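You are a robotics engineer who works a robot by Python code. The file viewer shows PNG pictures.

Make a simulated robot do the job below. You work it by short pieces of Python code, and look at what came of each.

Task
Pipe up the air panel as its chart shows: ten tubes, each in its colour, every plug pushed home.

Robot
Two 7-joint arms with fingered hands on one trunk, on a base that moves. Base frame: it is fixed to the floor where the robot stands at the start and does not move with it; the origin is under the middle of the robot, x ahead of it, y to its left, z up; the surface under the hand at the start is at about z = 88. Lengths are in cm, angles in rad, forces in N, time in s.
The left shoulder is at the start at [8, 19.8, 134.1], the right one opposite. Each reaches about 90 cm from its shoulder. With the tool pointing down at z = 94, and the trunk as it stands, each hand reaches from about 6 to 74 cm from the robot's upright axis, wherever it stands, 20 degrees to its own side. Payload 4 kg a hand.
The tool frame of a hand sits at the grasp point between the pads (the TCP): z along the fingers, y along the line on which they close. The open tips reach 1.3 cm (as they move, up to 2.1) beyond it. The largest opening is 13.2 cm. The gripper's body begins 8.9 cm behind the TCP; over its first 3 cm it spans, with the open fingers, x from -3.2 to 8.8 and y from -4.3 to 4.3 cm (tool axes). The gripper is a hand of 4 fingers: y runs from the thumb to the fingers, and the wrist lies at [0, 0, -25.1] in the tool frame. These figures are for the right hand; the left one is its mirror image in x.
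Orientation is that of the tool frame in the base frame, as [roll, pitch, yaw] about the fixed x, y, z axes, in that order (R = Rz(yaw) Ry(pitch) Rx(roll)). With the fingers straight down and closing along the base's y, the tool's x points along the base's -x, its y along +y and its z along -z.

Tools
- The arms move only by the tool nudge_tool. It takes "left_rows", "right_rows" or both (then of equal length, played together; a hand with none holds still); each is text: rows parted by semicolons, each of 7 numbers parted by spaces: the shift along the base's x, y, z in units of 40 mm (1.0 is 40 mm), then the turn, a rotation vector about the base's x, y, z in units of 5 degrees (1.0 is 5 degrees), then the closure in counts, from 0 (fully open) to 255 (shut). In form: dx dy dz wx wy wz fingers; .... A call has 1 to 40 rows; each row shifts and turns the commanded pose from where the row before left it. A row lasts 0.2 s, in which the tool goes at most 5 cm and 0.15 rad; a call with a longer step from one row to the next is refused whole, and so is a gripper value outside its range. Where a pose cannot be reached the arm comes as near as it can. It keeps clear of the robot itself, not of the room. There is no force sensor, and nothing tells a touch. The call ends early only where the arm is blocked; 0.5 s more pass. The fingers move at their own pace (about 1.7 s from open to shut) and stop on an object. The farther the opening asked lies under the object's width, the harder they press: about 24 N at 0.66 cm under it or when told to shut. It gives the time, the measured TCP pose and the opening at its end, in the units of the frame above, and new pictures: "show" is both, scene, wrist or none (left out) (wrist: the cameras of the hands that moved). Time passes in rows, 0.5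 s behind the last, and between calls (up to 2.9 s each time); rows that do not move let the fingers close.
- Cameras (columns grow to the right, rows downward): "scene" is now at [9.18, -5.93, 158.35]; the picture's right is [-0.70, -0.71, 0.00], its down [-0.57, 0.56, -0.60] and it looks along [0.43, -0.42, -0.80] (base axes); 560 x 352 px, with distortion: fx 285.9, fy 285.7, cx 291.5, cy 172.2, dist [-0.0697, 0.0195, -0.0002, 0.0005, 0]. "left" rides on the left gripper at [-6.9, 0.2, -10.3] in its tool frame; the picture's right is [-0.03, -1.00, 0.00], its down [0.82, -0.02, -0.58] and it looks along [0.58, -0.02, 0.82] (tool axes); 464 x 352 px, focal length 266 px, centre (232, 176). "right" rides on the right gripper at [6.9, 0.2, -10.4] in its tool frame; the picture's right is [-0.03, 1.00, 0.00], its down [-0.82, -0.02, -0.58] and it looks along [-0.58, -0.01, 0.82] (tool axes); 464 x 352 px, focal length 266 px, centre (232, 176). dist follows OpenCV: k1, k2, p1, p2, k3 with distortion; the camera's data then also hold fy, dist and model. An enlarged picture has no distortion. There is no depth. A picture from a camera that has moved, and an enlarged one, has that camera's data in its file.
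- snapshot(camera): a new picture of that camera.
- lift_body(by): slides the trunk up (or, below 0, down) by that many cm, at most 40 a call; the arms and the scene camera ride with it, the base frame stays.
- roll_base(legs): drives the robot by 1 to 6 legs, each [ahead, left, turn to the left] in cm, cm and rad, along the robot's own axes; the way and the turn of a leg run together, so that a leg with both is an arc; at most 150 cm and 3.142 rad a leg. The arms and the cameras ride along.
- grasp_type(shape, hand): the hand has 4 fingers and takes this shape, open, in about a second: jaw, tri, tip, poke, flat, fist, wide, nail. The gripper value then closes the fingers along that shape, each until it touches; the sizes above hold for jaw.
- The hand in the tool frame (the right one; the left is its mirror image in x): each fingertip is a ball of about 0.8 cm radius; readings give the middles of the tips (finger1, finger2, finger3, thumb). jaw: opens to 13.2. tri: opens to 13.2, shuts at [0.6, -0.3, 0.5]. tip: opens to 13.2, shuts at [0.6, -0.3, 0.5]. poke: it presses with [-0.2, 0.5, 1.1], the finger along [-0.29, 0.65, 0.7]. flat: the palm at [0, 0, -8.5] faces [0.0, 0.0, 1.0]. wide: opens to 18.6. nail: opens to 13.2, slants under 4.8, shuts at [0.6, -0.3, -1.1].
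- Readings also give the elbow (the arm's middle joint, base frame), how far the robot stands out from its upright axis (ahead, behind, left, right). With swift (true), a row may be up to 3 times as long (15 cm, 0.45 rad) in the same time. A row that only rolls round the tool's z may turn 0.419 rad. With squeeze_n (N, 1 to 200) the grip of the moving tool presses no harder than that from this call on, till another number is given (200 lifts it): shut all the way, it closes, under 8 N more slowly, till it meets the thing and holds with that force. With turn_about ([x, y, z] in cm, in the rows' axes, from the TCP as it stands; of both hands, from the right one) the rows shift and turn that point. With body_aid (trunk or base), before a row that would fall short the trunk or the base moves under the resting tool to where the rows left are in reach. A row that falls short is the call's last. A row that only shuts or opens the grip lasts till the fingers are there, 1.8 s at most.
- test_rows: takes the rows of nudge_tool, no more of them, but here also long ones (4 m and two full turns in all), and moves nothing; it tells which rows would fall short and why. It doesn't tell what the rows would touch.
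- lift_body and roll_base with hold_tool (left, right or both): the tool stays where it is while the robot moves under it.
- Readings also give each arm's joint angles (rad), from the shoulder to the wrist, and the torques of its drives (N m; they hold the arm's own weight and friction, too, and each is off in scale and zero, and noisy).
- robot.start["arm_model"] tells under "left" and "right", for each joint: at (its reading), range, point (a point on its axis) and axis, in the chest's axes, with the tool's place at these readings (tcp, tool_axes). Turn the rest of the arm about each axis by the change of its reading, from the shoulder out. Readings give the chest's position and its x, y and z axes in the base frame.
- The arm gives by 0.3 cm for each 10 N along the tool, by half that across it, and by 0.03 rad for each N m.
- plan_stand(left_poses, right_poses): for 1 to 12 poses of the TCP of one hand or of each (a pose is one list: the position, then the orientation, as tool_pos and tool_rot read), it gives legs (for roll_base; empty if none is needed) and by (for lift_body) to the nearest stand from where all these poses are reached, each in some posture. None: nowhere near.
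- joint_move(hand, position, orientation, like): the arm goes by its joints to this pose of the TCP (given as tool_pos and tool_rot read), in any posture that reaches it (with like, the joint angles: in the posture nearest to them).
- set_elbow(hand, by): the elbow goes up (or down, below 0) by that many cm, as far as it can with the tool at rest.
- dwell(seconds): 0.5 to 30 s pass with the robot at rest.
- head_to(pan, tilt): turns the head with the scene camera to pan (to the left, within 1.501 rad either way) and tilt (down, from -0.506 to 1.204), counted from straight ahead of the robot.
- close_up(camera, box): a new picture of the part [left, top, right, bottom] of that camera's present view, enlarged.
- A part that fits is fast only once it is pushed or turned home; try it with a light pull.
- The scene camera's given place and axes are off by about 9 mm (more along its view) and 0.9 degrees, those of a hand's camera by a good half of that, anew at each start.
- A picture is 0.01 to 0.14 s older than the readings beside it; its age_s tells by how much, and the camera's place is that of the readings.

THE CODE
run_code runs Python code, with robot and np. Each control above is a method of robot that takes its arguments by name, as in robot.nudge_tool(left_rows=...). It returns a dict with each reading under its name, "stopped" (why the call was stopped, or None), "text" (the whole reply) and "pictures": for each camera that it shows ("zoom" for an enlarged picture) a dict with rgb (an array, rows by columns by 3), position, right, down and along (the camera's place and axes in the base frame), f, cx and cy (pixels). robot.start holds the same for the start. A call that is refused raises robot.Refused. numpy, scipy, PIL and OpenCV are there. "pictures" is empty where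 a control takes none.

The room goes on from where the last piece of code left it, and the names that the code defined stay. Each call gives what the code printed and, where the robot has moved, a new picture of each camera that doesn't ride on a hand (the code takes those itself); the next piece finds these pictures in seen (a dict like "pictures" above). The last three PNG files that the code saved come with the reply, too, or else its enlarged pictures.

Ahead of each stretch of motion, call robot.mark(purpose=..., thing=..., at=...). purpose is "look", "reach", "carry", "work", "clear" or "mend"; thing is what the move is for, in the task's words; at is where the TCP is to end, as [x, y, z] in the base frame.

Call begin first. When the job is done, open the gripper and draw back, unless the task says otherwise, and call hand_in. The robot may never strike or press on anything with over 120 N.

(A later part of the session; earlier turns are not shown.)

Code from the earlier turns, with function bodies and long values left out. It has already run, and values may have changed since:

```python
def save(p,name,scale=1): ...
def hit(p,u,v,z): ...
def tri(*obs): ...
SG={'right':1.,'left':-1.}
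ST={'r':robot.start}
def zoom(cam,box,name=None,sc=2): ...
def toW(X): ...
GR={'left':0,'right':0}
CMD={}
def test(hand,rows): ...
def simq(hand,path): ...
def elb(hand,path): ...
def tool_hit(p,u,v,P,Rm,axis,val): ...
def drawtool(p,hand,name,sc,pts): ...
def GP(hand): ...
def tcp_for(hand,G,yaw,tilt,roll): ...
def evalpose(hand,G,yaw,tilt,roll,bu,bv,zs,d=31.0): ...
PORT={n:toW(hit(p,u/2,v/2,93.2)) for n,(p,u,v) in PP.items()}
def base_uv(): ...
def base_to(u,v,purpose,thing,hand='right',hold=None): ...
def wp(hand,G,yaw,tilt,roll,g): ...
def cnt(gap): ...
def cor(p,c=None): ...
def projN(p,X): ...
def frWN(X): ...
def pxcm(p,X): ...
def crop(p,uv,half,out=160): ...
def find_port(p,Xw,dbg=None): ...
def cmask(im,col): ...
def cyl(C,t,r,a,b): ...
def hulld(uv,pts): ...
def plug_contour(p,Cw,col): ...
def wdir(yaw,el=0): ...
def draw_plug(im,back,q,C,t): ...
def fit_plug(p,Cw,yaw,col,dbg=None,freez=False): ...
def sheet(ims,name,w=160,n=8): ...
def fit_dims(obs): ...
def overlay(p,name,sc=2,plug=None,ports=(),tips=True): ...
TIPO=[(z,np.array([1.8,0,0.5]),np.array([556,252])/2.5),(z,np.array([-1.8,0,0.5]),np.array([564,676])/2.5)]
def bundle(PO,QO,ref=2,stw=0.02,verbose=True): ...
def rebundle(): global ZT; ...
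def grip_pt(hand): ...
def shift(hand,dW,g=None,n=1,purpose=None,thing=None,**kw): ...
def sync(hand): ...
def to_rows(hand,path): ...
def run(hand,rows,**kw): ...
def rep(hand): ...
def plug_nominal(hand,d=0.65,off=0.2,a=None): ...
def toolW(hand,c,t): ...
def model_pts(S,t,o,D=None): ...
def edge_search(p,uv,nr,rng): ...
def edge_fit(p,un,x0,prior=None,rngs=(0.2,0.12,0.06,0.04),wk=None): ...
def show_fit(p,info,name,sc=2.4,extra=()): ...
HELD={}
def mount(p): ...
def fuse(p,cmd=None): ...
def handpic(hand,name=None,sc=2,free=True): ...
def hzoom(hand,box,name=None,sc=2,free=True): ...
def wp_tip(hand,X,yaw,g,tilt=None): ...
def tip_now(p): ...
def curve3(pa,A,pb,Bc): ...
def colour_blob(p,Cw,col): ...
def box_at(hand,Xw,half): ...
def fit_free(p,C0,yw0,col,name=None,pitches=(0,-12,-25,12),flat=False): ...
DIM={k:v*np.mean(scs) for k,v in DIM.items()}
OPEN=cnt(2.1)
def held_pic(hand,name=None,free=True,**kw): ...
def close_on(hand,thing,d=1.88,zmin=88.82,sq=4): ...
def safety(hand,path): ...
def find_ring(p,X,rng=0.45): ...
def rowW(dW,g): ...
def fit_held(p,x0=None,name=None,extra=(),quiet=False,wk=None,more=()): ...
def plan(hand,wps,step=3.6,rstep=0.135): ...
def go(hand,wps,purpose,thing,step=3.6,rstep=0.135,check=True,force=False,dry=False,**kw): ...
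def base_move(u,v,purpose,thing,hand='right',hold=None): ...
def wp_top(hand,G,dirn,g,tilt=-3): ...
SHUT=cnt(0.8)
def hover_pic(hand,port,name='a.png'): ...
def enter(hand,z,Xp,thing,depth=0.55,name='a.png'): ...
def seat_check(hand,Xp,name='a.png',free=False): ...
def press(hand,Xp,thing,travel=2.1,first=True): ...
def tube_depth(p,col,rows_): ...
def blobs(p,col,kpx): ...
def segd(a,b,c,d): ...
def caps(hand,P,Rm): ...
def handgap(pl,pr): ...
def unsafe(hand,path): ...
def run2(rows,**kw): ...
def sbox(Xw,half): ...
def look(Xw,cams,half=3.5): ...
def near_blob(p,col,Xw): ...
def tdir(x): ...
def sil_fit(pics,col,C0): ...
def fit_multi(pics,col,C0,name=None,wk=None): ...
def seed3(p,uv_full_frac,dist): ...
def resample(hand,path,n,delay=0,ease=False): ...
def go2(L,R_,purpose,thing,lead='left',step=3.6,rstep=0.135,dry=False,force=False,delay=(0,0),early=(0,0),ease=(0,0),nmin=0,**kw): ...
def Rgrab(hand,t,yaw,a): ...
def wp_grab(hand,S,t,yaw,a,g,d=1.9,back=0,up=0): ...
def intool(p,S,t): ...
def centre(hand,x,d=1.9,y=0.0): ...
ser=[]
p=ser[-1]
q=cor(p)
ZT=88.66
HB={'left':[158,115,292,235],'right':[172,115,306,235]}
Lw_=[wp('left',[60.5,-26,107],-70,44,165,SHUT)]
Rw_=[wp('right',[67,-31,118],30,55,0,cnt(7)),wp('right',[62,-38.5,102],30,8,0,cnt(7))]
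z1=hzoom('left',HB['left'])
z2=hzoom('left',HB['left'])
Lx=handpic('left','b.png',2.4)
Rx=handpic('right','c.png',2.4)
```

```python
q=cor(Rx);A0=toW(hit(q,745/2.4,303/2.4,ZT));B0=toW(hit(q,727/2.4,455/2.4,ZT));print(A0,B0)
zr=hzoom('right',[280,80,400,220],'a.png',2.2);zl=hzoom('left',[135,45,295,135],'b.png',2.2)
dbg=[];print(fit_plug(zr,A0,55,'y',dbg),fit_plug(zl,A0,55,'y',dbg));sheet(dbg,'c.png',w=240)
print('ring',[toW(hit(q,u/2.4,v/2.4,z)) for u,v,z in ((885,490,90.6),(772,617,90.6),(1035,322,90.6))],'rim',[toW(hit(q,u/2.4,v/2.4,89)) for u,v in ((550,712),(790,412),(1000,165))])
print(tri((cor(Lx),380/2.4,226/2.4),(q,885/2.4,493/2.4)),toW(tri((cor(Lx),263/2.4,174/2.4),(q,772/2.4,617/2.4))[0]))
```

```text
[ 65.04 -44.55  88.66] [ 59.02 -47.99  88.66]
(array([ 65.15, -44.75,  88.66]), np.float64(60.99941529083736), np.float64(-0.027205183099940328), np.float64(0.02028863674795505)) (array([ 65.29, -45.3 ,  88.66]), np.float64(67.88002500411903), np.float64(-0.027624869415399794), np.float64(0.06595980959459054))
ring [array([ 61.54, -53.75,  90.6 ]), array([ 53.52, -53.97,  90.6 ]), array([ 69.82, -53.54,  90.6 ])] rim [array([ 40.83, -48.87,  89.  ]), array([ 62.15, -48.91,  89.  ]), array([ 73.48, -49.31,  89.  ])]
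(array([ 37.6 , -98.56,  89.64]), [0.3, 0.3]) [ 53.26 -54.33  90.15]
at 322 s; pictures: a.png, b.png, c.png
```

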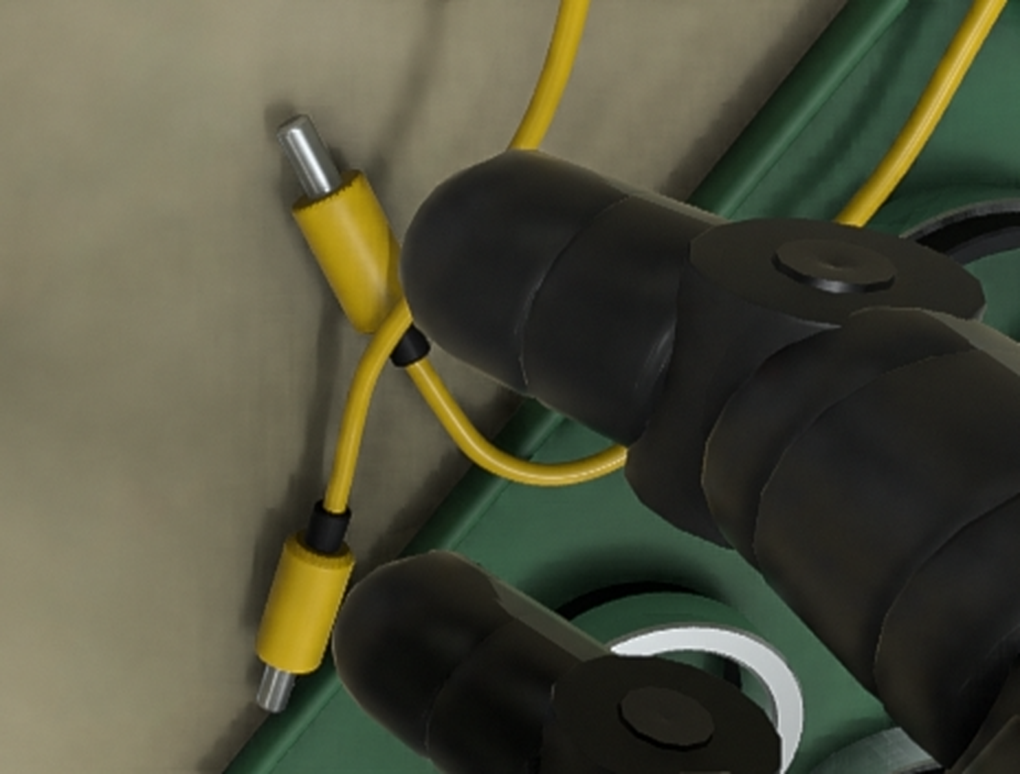

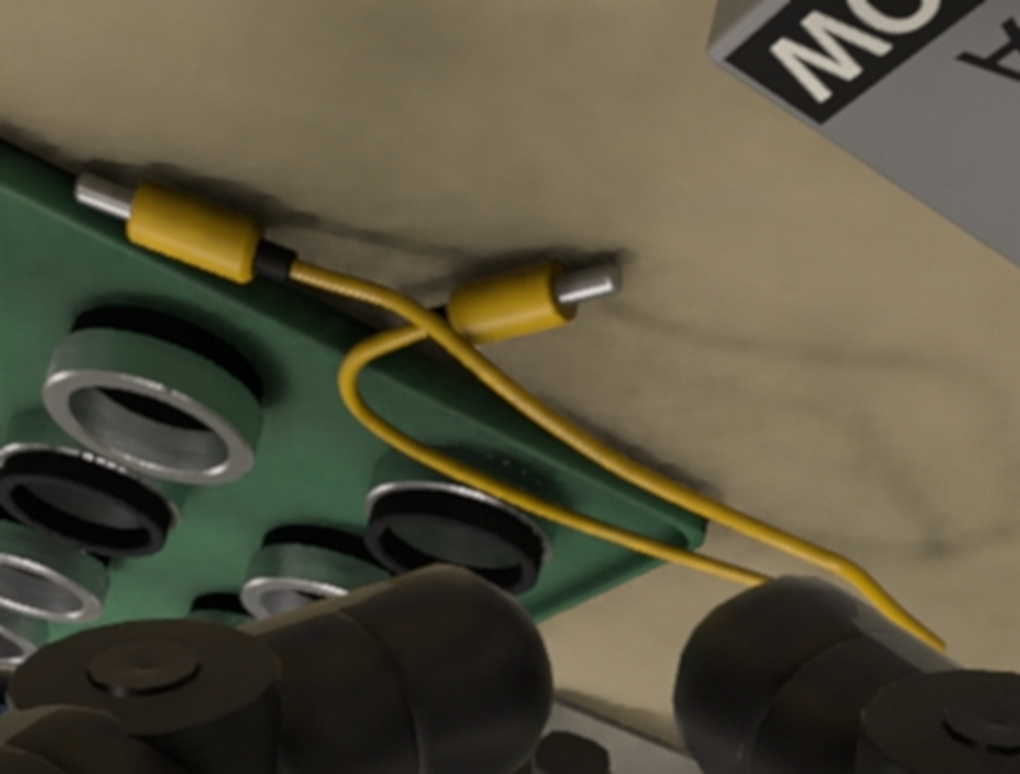

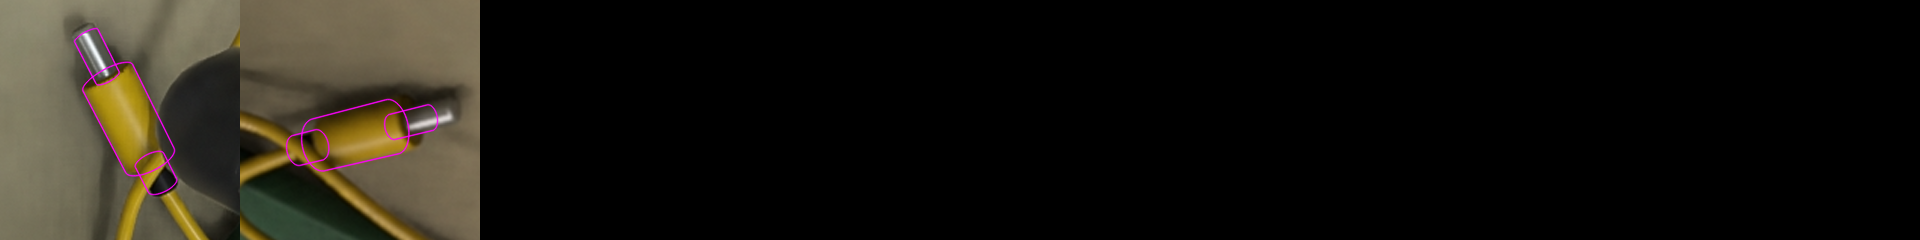

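```python
legB_r=np.array([(335,510),(350,420),(380,350),(405,315),(525,145),(555,90),(575,10)])/2.2
legB_l=np.array([(295,268),(350,283),(400,300),(450,340),(520,400),(600,455),(700,505),(790,545),(845,570),(900,615),(940,645)])/2.2
curve3(zr,legB_r,zl,legB_l);print()
legA_r=np.array([(415,368),(450,420),(490,460),(545,475),(620,460),(855,215),(920,120),(990,10)])/2.2
legA_l=np.array([(435,330),(380,342),(350,365),(350,395),(380,430),(440,465),(520,505),(620,540),(760,582)])/2.2
curve3(zr,legA_r,zl,legA_l)
for a,b in (((293,122),(615,275)),((410,345),(440,322)),((272,705),(80,188)),((330,528),(275,260))): print(toW(tri((cor(zr),a[0]/2.2,a[1]/2.2),(cor(zl),b[0]/2.2,b[1]/2.2))[0]))
```

```text
[152. 232.] [ 61.2  -46.97  89.1 ] [0.1, 0.1]
[159. 191.] [ 62.7  -46.19  89.14] [0.0, 0.0]
[173. 159.] [ 64.07 -45.7   89.49] [0.0, 0.0]
[184. 143.] [ 64.83 -45.55  89.78] [0.0, 0.0]
[239.  66.] [ 67.98 -45.06  90.75] [0.02, 0.02]
[252.  41.] [ 68.84 -44.83  90.94] [0.0, 0.0]
[261.   5.] [ 69.84 -44.18  91.32] [0.01, 0.01]

[189. 167.] [ 64.08 -46.47  89.38] [0.0, 0.0]
[205. 191.] [ 63.6  -47.58  89.44] [0.0, 0.0]
[223. 209.] [ 63.43 -48.42  89.89] [0.0, 0.0]
[248. 216.] [ 63.74 -49.39  89.86] [0.09, 0.09]
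[282. 209.] [ 64.3  -51.39  88.4 ] [0.0, 0.0]
[389.  98.] [ 69.66 -50.9   89.73] [0.0, 0.0]
[418.  55.] [ 71.28 -50.77  89.62] [0.01, 0.01]
[450.   5.] [ 73.03 -50.53  89.5 ] [0.0, 0.0]
[ 66.48 -42.46  88.48]
[ 64.38 -46.27  89.04]
[ 56.92 -48.66  88.72]
[ 60.82 -47.16  89.02]
at 322 s; pictures: none, as the robot has not moved
```

```python
tA=wdir(61,-7);SA_=np.array([65.86,-43.58,88.62])
r=go('right',[wp('right',[64.5,-42,97],48,40,0,OPEN),wp('right',SA_+[0,0,3.2],61,60,0,OPEN)],'reach','yellow plug')
z=hzoom('right',box_at('right',SA_-1.3*tA,4.5),'b.png',2)
Sg,yw,pt_=fit_free(z,SA_-1.25*tA,61,'y','a.png',pitches=(-7,0,-14))
```

```text
right t 324.1 grip [ 65.92 -43.23  91.91] ytr [61. 60.  0.] gap 1.95 meas-cmd [0.06 0.35 0.09] tq [-0.58, 15.28, 13.04, 6.1, 0.84, 0.53, 0.05]
shoulder [ 65.78 -43.49  88.64] yaw 60.9 pitch -5.3 score 50/70
at 324 s; pictures: scene, b.png, a.png
```

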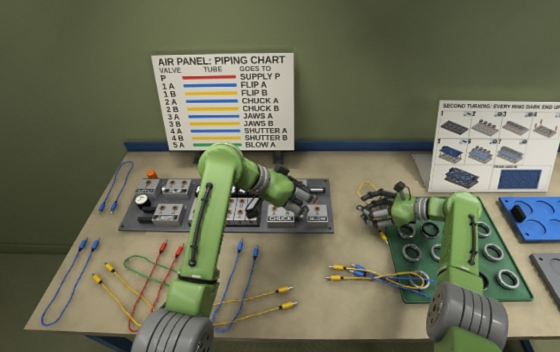

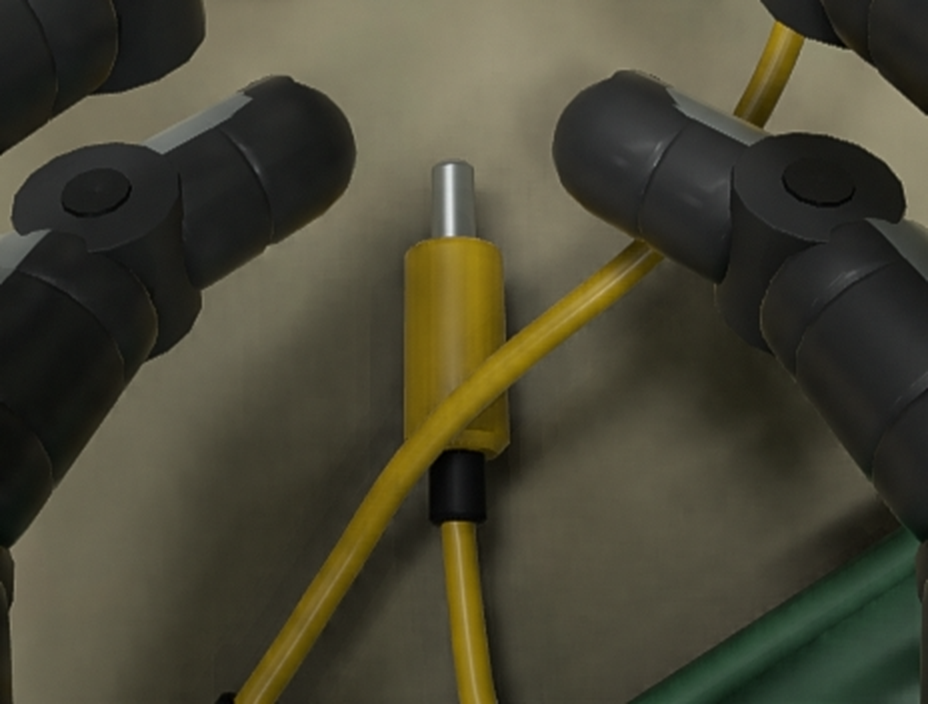

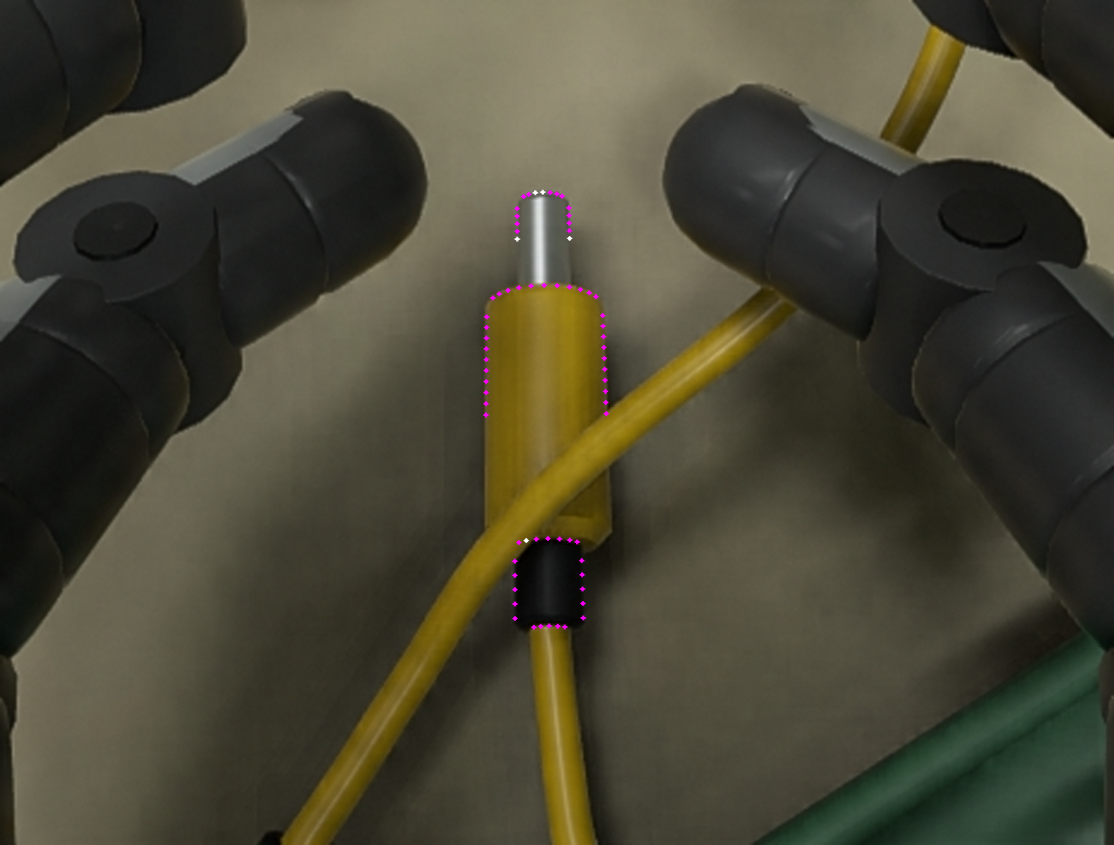

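```python
def resync(hand,p): CMD[hand]=(np.array(p['P']),CMD[hand][1])
resync('right',z);tA=wdir(yw,pt_)
r=go('right',[wp('right',Sg+0.5*tA+[0,0,1.4],61,60,0,OPEN),wp('right',np.r_[(Sg+0.4*tA)[:2],88.98],61,60,0,OPEN),wp('right',np.r_[(Sg-1.8*tA)[:2],88.92],61,60,0,OPEN)],'reach','yellow plug',step=1.1)
z=hzoom('right',[165,135,313,265]);fit_held(z,intool(z,Sg,tA),'a.png')
```

```text
right t 325.8 grip [ 64.9  -45.    88.93] ytr [60.6 59.9  0.2] gap 1.95 meas-cmd [-0.01  0.06  0.01] tq [0.27, 15.14, 10.65, 4.69, 0.34, -0.07, 0.07]
in tool: d 1.75 off 0.11 y 0.02 a 24.8 b -0.1
held: d 1.66 off 0.44 y -0.08 a 15.8 b 1.3 score 16
at 326 s; pictures: scene, a.png
```

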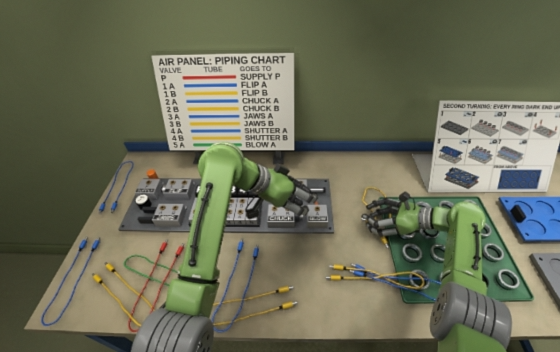

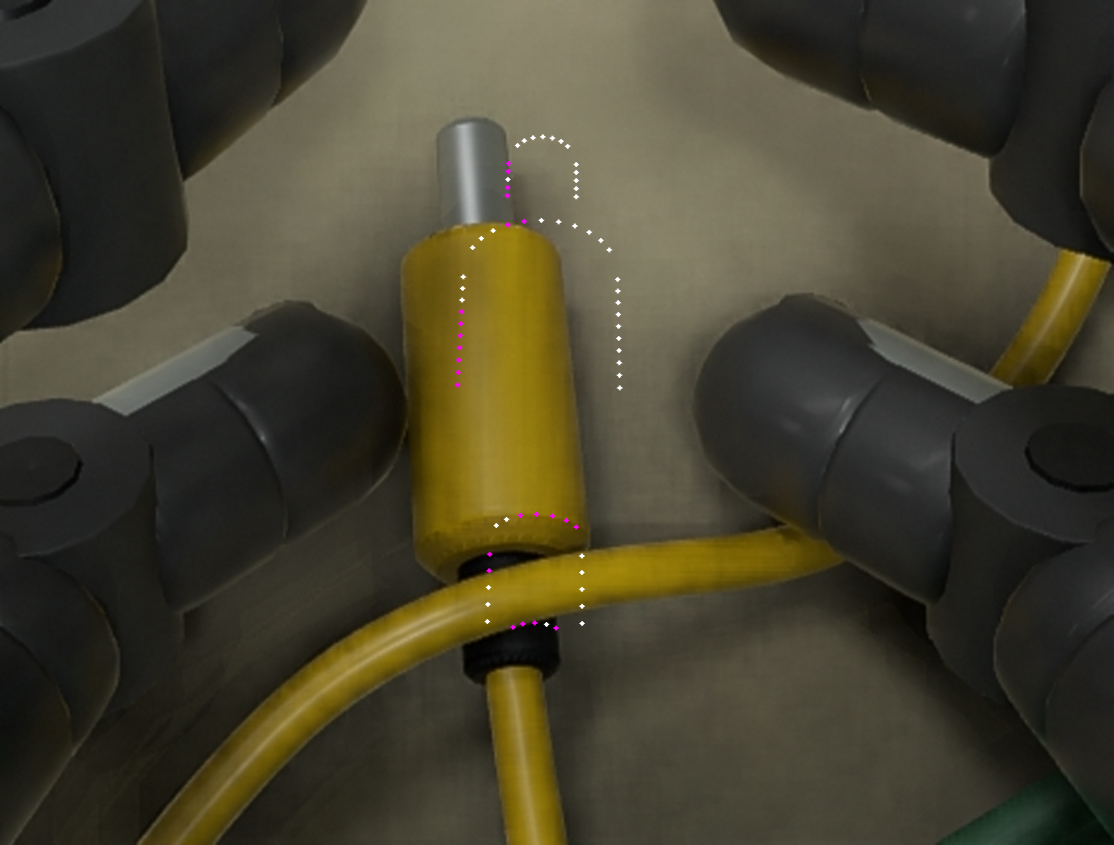

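```python
fit_held(z,[1.7,0.1,-0.42,26/30,-5/30],'a.png',wk=[1,1,1,1,0.3,0,0.5],more=[[1.6,0.1,-0.42,22/30,-7/30]])
if HELD['right']['sc']>35:
    close_on('right','yellow plug',d=1.85,zmin=88.84,sq=4)
    z=hzoom('right',[165,135,313,265]);x=HELD['right']['x'];fit_held(z,[1.85,0.1,0,x[3],0],'b.png',wk=[1,1,1,1,0.3,0,0.5])
```

```text
held: d 1.26 off 0.07 y -0.43 a 22.3 b -4.0 score 38
right t 327.0 grip [ 64.3  -45.48  89.04] ytr [60.7 59.9  0.2] gap 0.74 meas-cmd [ 0.02 -0.09  0.12] tq [-0.27, 12.9, 10.69, 4.85, 0.29, 0.02, 0.01]
[[1.85, 1.24, 0.48], [-1.76, 1.37, 0.59], [-1.82, -1.3, 0.57], [1.96, -1.1, 0.44]]
held: d 1.18 off -0.23 y 0.07 a -2.6 b 4.8 score 25
at 327 s; pictures: scene, a.png, b.png
```

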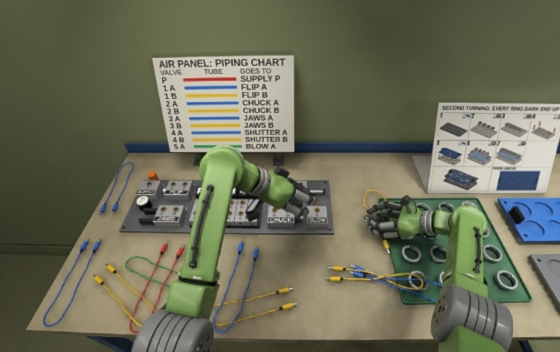

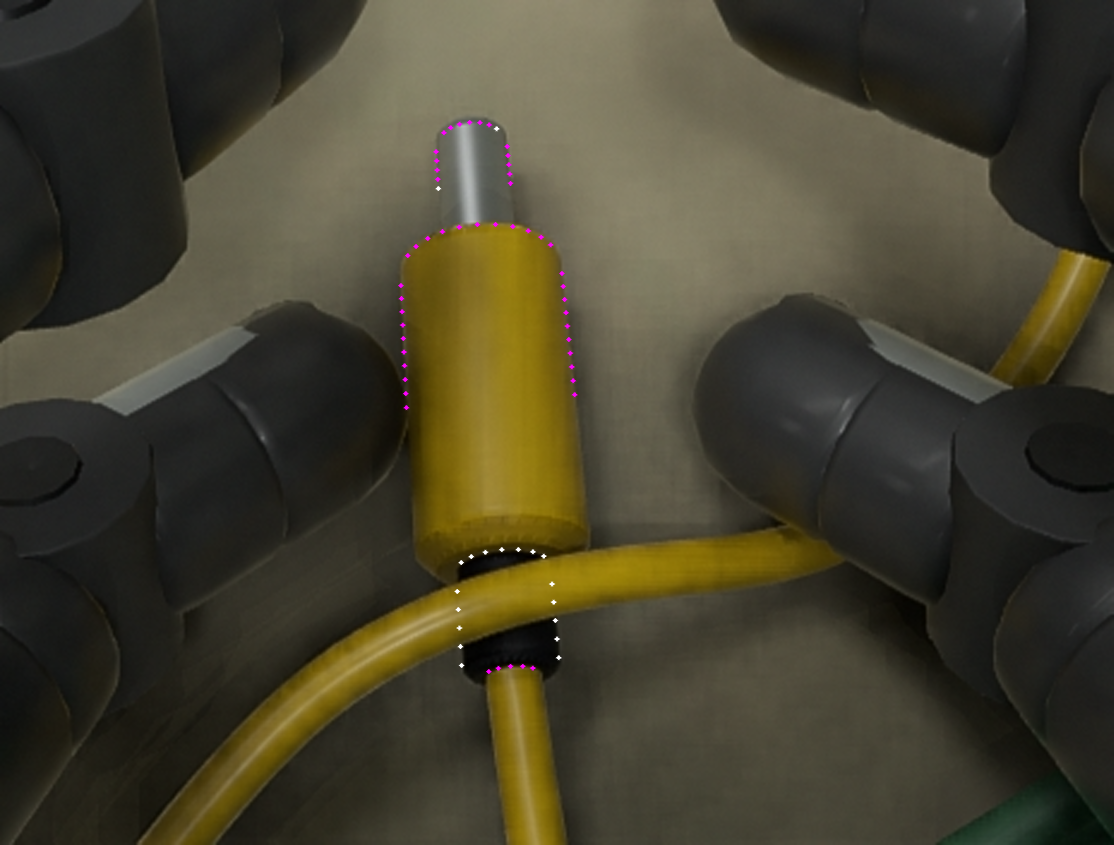

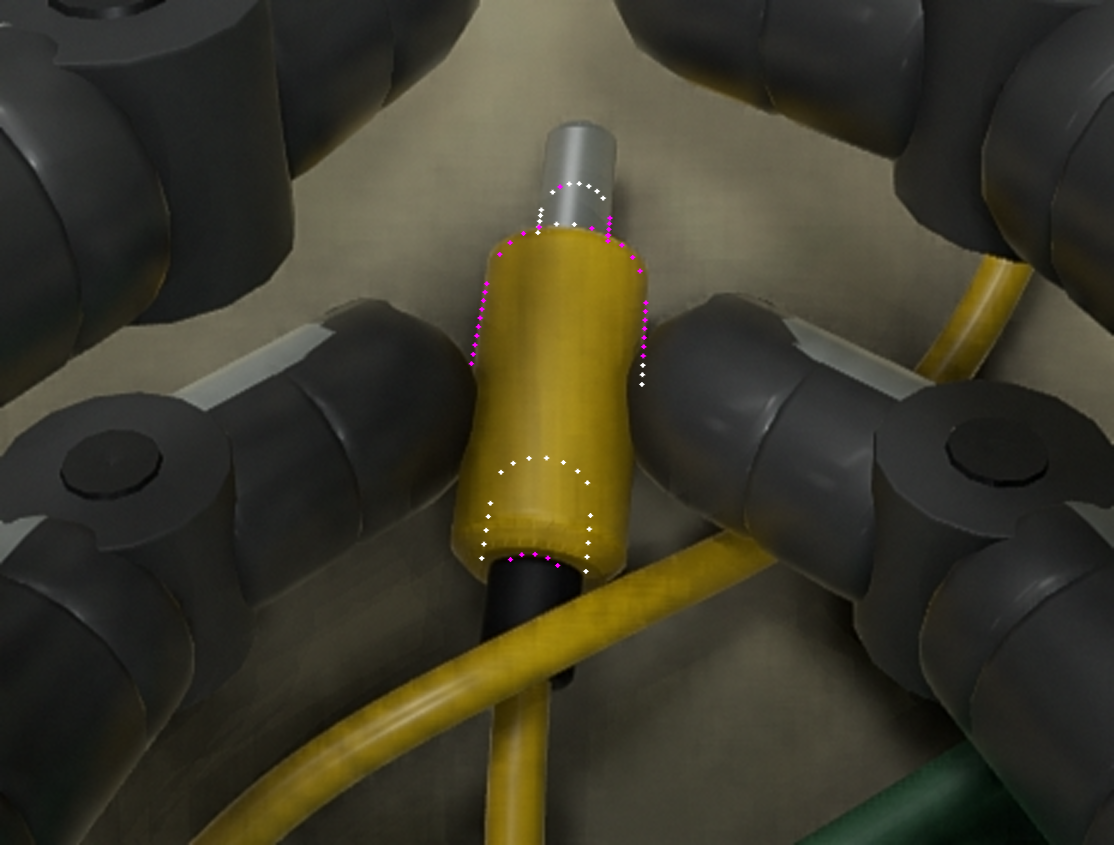

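```python
def fit_held(p,x0=None,name=None,extra=(),quiet=False,wk=None,more=()):
    hand=p['hand'];sg=SG[hand]
    def tl(x):
        a,b=np.radians(x[3]*30),np.radians(x[4]*30)
        t=np.array([np.sin(a)*sg*np.cos(b),np.sin(b),np.cos(a)*np.cos(b)]);n=np.array([np.cos(a)*sg,0,-np.sin(a)])
        return GP(hand)+x[0]*t-x[1]*n+np.array([0,x[2],0]),t
    def un(x): S,t=tl(x);return p['P']+p['R']@S,p['R']@t,DIM
    best=None;x0=np.array([1.9,0.1,0,17/30,0] if x0 is None else x0,float);starts=[x0]+[np.array(m,float) for m in more]
    starts+=[x0+e for e in ([0,0,0,0.33,0],[0,0,0,-0.33,0],[-0.3,0,0,0,0],[0.3,0,0,0,0],[0,0,0.25,0,0],[0,0,-0.25,0,0],[-0.6,0,0,0,0],[0,0,0,0,0.17],[0,0,0,0,-0.17],[0,0,0,0.66,0],[0,0,0,1.0,0],[0,0.3,0,0,0],[-0.6,0,0,0,0.17],[-0.6,0,0,0,-0.17],[0,0,0.45,0,0],[0,0,-0.45,0,0])]
    for s0 in starts:
        x,info=edge_fit(p,un,s0,prior=lambda x:np.array([(x[1]-0.1)/0.3]),wk=wk)
        sc=(info['w']/(1+(info['res']/np.maximum(info['w'],0.05)/1.5)**2)).sum();tot=len(info['w']) if wk is None else np.array(wk)[info['K']].sum()
        if best is None or sc>best[0]: best=(sc,x,info)
        if sc>0.7*tot: break
    sc,x,info=best;S,t=tl(x);HELD[hand]=dict(x=x,S=S,t=t,tip=S+1.28*t,sc=sc,q=sc/tot)
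    if not quiet: print(hand,'held: d %.2f off %.2f y %.2f a %.1f b %.1f q %.2f'%(x[0],x[1],x[2],x[3]*30,x[4]*30,sc/tot))
    if name: show_fit(p,info,name,extra=extra,sc=1.6)
    return info
z2=hzoom('right',[165,135,313,265])
fit_held(z,[1.25,0.15,0,22/30,5/30],wk=[1,1,0.6,1,0.3,0.5,0.5]);fit_held(z2,HELD['right']['x'],'a.png',wk=[1,1,0.6,1,0.3,0.5,0.5]);
```

```text
right held: d 1.30 off 0.23 y 0.04 a 24.8 b 6.5 q 0.63
right held: d 1.22 off 0.10 y 0.05 a 22.7 b 6.4 q 0.62
at 327 s; pictures: a.png
```

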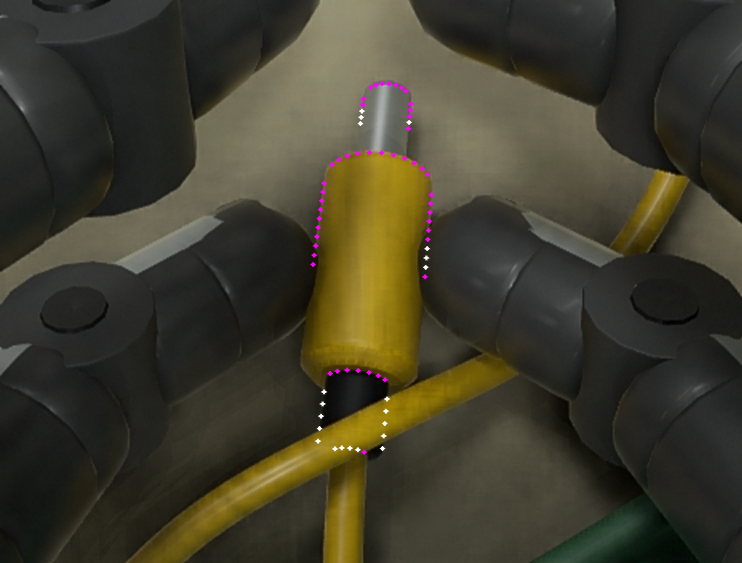

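```python
g=grip_pt('right')
Rw_=[wp('right',g+[0.2,0.5,3],61,62,0,SHUT),wp('right',[64,-41,101],61,80,10,SHUT),wp('right',[61.5,-34,112],60,88,35,SHUT),wp('right',[60,-16,123],58,85,70,SHUT)]
Lw_=[wp('left',[58,-14,104],-60,30,175,cnt(3)),wp('left',[55,-7,98],-55,22,180,cnt(3))]
r=go2(Lw_,Rw_,'carry','yellow tube',lead='right',step=2.2,early=(9,0),squeeze_n=4)
if r:
    z=hzoom('right',[165,135,313,265]);zs=zoom('scene',[230,110,420,280],'b.png',2);fit_held(z,HELD['right']['x'],'a.png')
```

```text
left t 332.5 grip [55.07 -6.75 97.84] ytr [-55.   21.8 179.9] gap 2.92 meas-cmd [ 0.07  0.25 -0.15] tq [0.22, 7.54, 11.31, 5.46, 0.65, 0.27, 0.09]
right t 332.5 grip [ 59.94 -15.84 123.08] ytr [57.7 85.  70.1] gap 0.68 meas-cmd [-0.06  0.17  0.07] tq [0.26, 8.33, 12.21, 6.14, 0.77, 0.71, 0.06]
right held: d -0.03 off -1.19 y -0.14 a 6.4 b 7.1 q 0.35
at 333 s; pictures: scene, b.png, a.png
```

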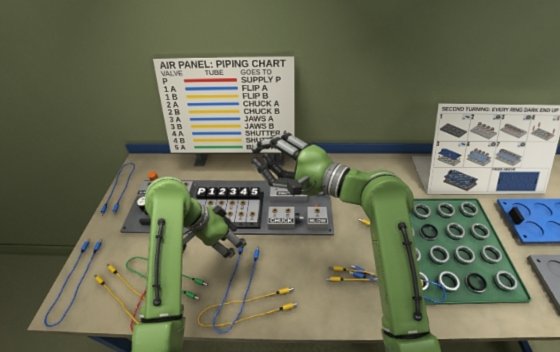

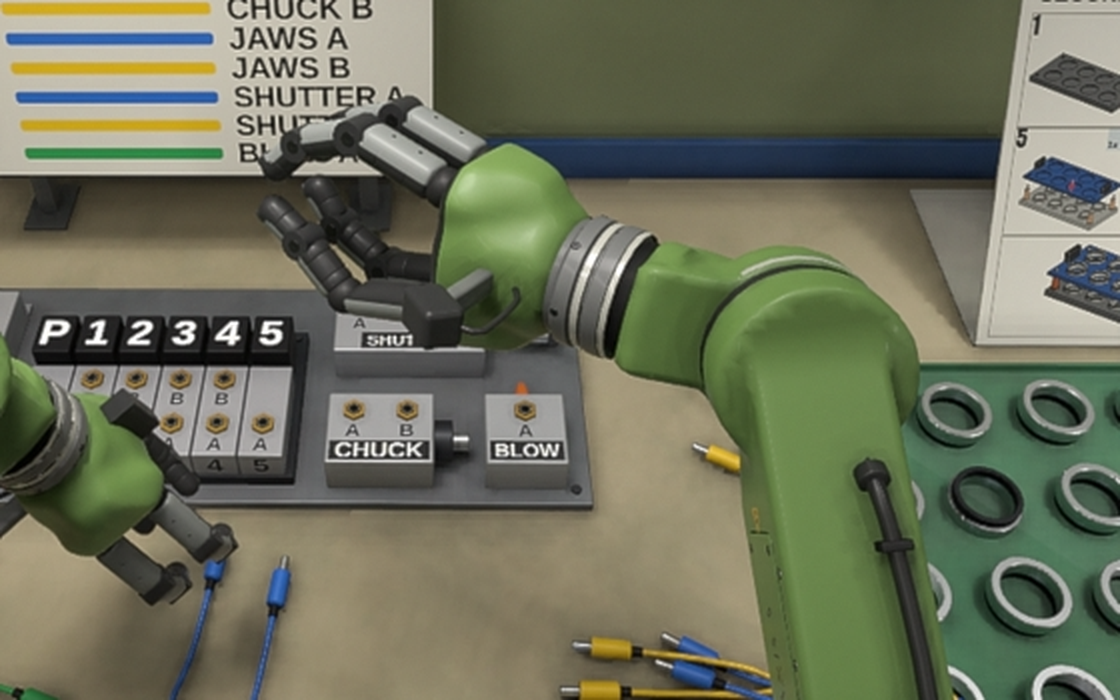

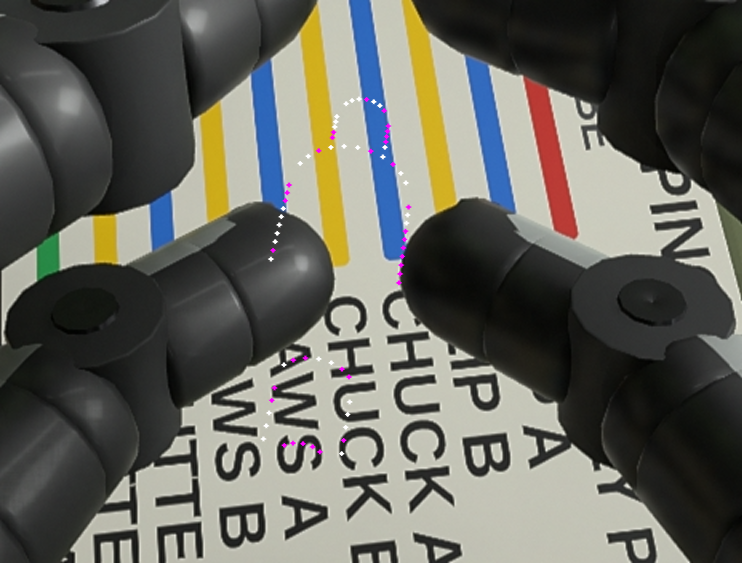

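```python
Lx=handpic('left','a.png',2);zs=zoom('scene',[335,190,415,250],'b.png',1.6);zl=hzoom('left',box_at('left',[64,-45,89],8),'c.png',2)
print(ST['r']['text'][:1500])
```

```text
t: 332.5
left_tool_pos: [51.58, -50.4, 97.64]
left_tool_rot: [3.141, -0.38, -1.379]
left_finger_gap: 2.92
left_shape: tip
left_fingertips: [[-1.87, 2.27, 0.47], [1.83, 2.24, 0.43], [1.87, -2.32, 0.45], [-1.82, -2.35, 0.56]]
left_joint angles: [0.091, -0.429, 1.239, 1.176, 1.126, -2.222, -1.726]
left_joint torques: [0.22, 7.54, 11.31, 5.46, 0.65, 0.27, 0.09]
left_elbow: [22.04, -31.28, 112.16]
right_tool_pos: [51.36, -61.34, 123.73]
right_tool_rot: [1.664, -0.346, 2.127]
right_finger_gap: 0.68
right_shape: tip
right_fingertips: [[1.85, 1.24, 0.48], [-1.83, 1.12, 0.47], [-1.81, -1.12, 0.54], [1.83, -1.2, 0.54]]
right_joint angles: [-0.115, -0.586, 1.398, 1.299, 1.447, -1.244, -0.187]
right_joint torques: [0.26, 8.33, 12.21, 6.14, 0.77, 0.71, 0.06]
right_elbow: [3.55, -66.77, 113.47]
left joints allow a turn about the tool's z of: [1.571, -4.887]
right joints allow a turn about the tool's z of: [3.316, -3.142]
trunk travel left (down, up): [-77.0, 7.0]
robot x, y, heading: [-0.62, -43.91, -0.427]
stands out: [58.0, 27.5, 29.5, 27.5]
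chest position: [-0.53, -43.87, 136.29]
chest axes: [[0.9123, -0.4094, -0.0017], [0.4094, 0.9123, -0.0002], [0.0016, -0.0005, 1.0]]
head pan, tilt: [0.0, 0.798]
at 333 s; pictures: a.png, b.png, c.png
```

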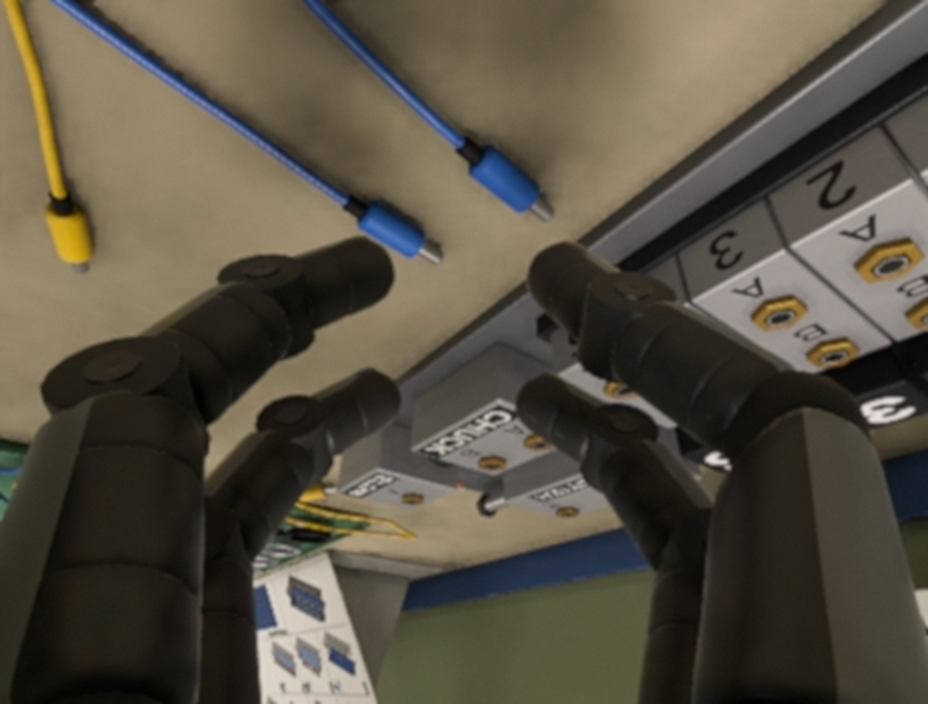

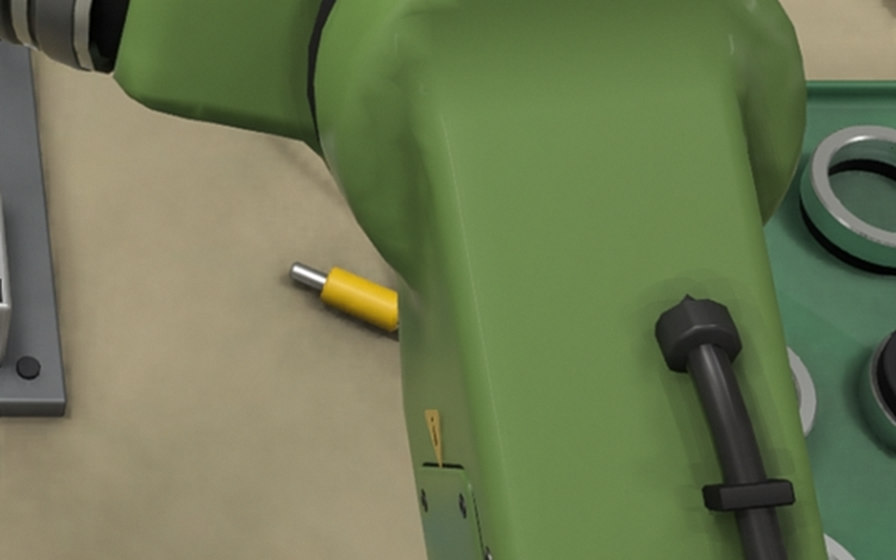

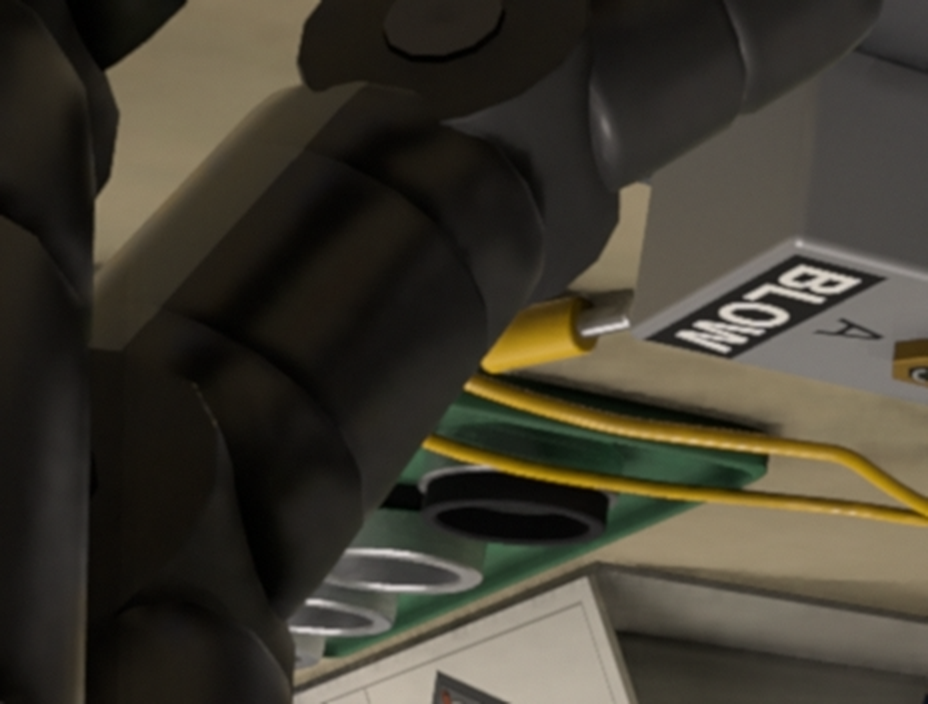

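```python
o=fit_plug(zs,np.array([65.5,-43,ZT]),62,'y');print(o);tA=wdir(o[1]);SA_=o[0]+1.3*tA
r=go('right',[wp('right',[63,-33,106],62,68,20,OPEN),wp('right',SA_+[0,0,3.4],o[1],62,0,OPEN)],'mend','yellow plug')
z=hzoom('right',box_at('right',SA_-2.3*tA,5),'b.png',2)
Sg,yw,pt_=fit_free(z,SA_-1.25*tA,o[1],'y','a.png',pitches=(-5,0,-12))
```

```text
(array([ 64.97, -43.88,  88.66]), np.float64(60.17619902833988), np.float64(-0.006983249570170961), np.float64(0.011599065029775008))
right t 335.9 grip [ 65.44 -42.66  92.01] ytr [60.2 61.8  0.1] gap 2.01 meas-cmd [-0.18  0.1  -0.05] tq [-0.78, 14.99, 12.59, 5.75, 0.82, 0.44, 0.09]
shoulder [ 65.48 -42.68  88.64] yaw 57.3 pitch -3.3 score 51/70
at 336 s; pictures: scene, b.png, a.png
```

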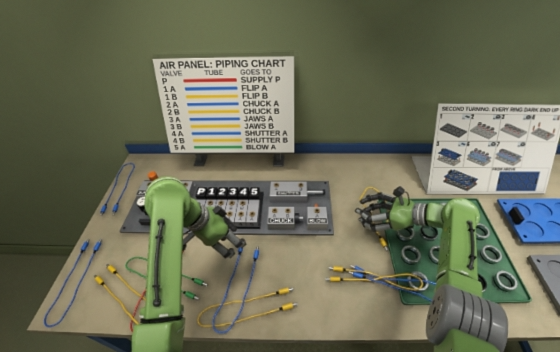

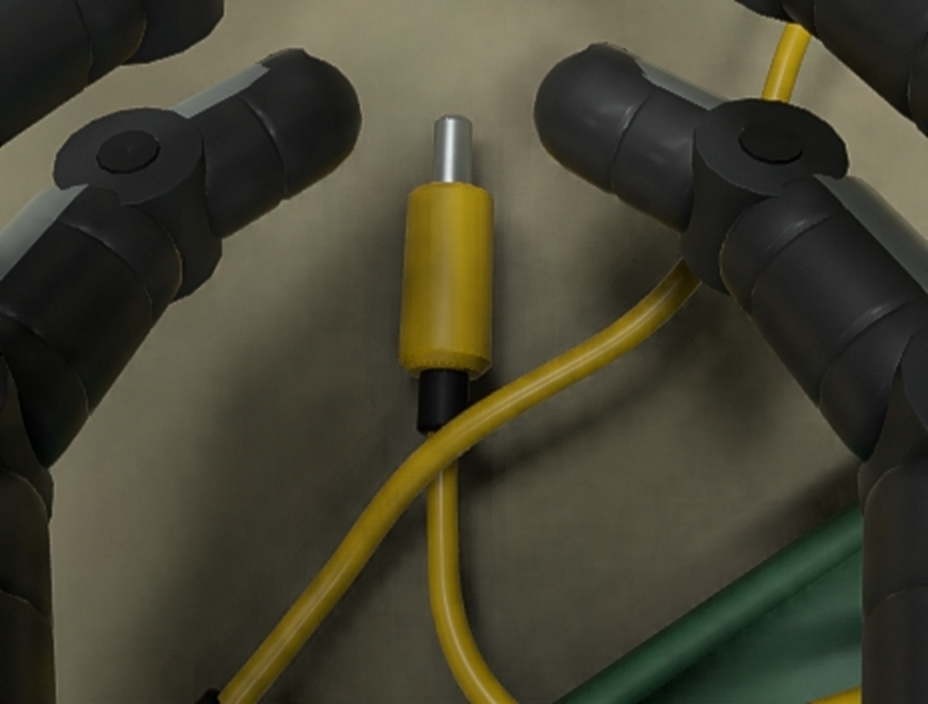

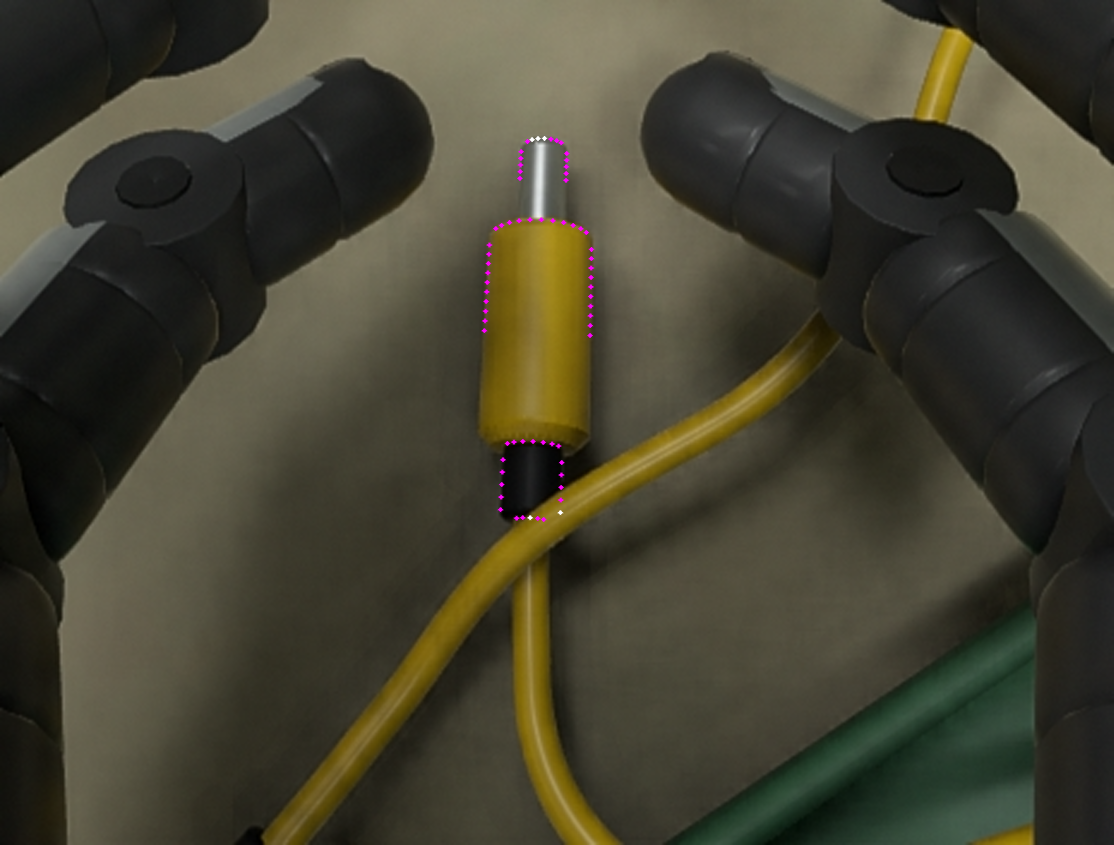

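```python
resync('right',z);tA=wdir(yw,pt_);tq0=np.array(ST['r']['right_joint torques'])
r=go('right',[wp('right',Sg-0.2*tA+[0,0,1.4],yw,58,0,OPEN),wp('right',np.r_[(Sg-0.3*tA)[:2],88.95],yw,58,0,OPEN),wp('right',np.r_[(Sg-1.8*tA)[:2],88.85],yw,58,0,OPEN),wp('right',np.r_[(Sg-1.8*tA)[:2],88.75],yw,58,0,OPEN)],'reach','yellow plug',step=1.1)
z=hzoom('right',[165,135,313,265]);fit_held(z,intool(z,Sg,tA),'a.png');print(toW(z['P']+z['R']@GP('right')),toW(z['P']+z['R']@HELD['right']['S']))
zs=zoom('scene',[340,190,410,240],'b.png',2)
```

```text
right t 337.5 grip [ 64.68 -44.35  88.85] ytr [57.2 58.3  0.1] gap 2.01 meas-cmd [ 0.17 -0.16  0.1 ] tq [0.68, 12.55, 9.92, 4.21, -0.15, -0.16, -0.03]
in tool: d 1.78 off 0.14 y -0.20 a 28.5 b -0.1
right held: d 1.54 off 0.16 y -0.27 a 28.9 b -0.6 q 0.78
[ 64.69 -44.28  88.88] [ 65.27 -42.84  88.64]
at 338 s; pictures: scene, a.png, b.png
```

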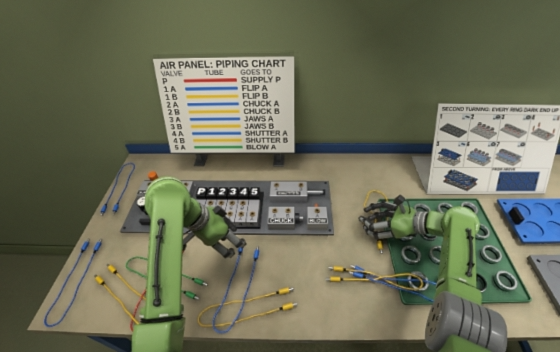

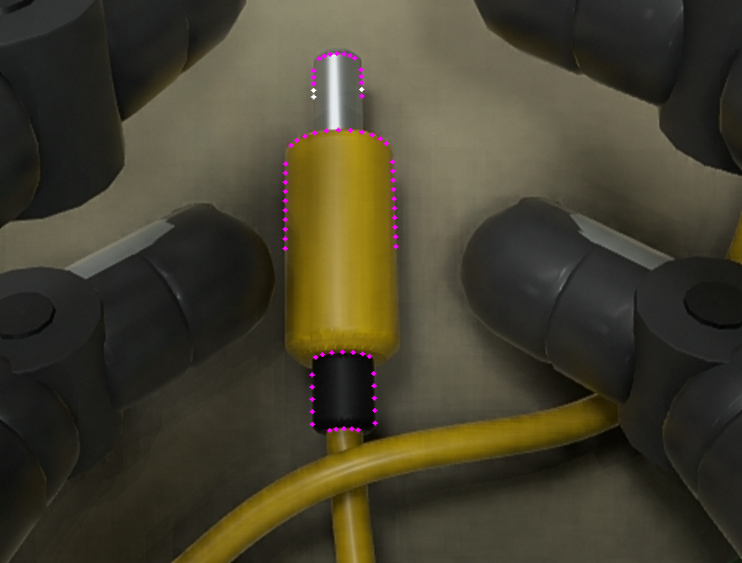

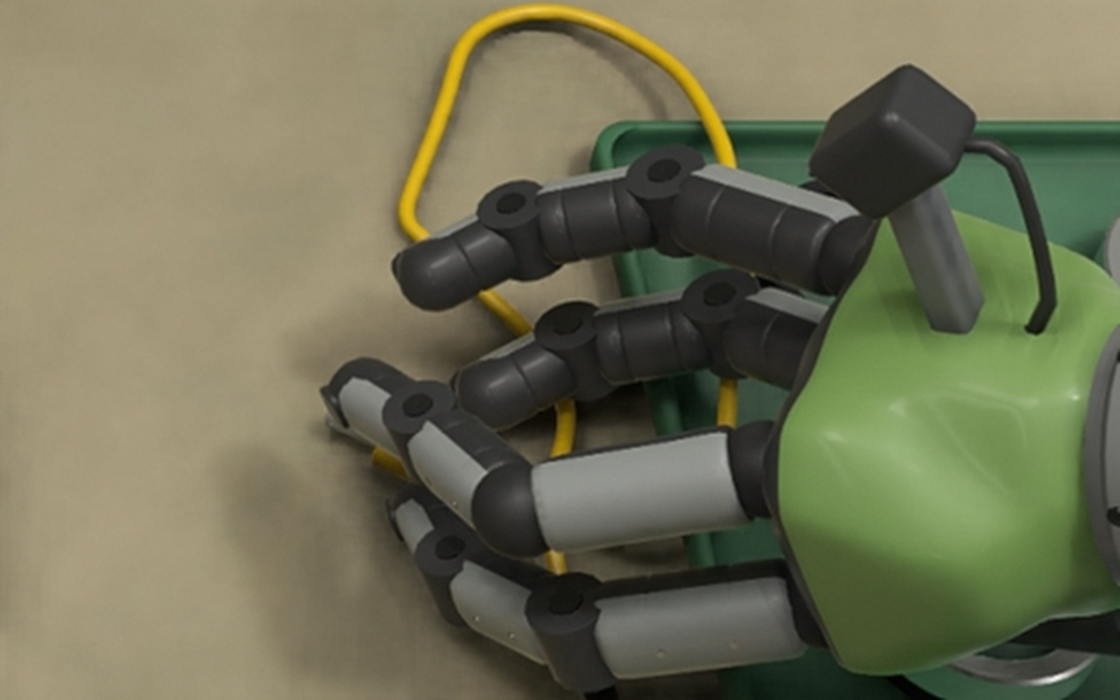

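```python
close_on('right','yellow plug',d=1.8,zmin=88.77,sq=4)
z1=hzoom('right',[165,135,313,265]);g=toW(CMD['right'][0]+CMD['right'][1]@GP('right'))
r=go('right',[wp('right',g+[0,0,1.5],yw,58,0,SHUT),wp('right',g+[0.5,1,5],yw,66,0,SHUT)],'carry','yellow plug',step=1.2)
z=hzoom('right',[165,135,313,265]);print(r['right_fingertips'])
fit_held(z1,[1.75,0.16,0,29/30,0],'b.png');fit_held(z,HELD['right']['x'],'a.png');
```

```text
right t 338.9 grip [ 64.21 -44.51  88.93] ytr [57.3 58.2 -0. ] gap 0.79 meas-cmd [ 0.08 -0.24  0.18] tq [0.17, 12.69, 10.4, 5.1, -0.17, 0.22, -0.06]
[[1.72, 1.26, 0.53], [-1.75, 1.39, 0.53], [-1.83, -1.26, 0.59], [1.9, -1.18, 0.47]]
right t 340.7 grip [ 64.67 -43.4   93.56] ytr [57.  65.9  0.2] gap 0.76 meas-cmd [ 0.03 -0.12 -0.19] tq [-0.09, 14.53, 12.04, 6.2, 1.01, 0.54, -0.08]
[[1.72, 1.26, 0.53], [-1.86, 1.2, 0.47], [-1.78, -1.18, 0.51], [1.9, -1.18, 0.47]]
right held: d 1.62 off 0.24 y -0.03 a 29.7 b 2.7 q 0.71
right held: d -0.38 off -1.98 y -0.08 a 8.9 b -0.8 q 0.27
at 341 s; pictures: scene, b.png, a.png
```

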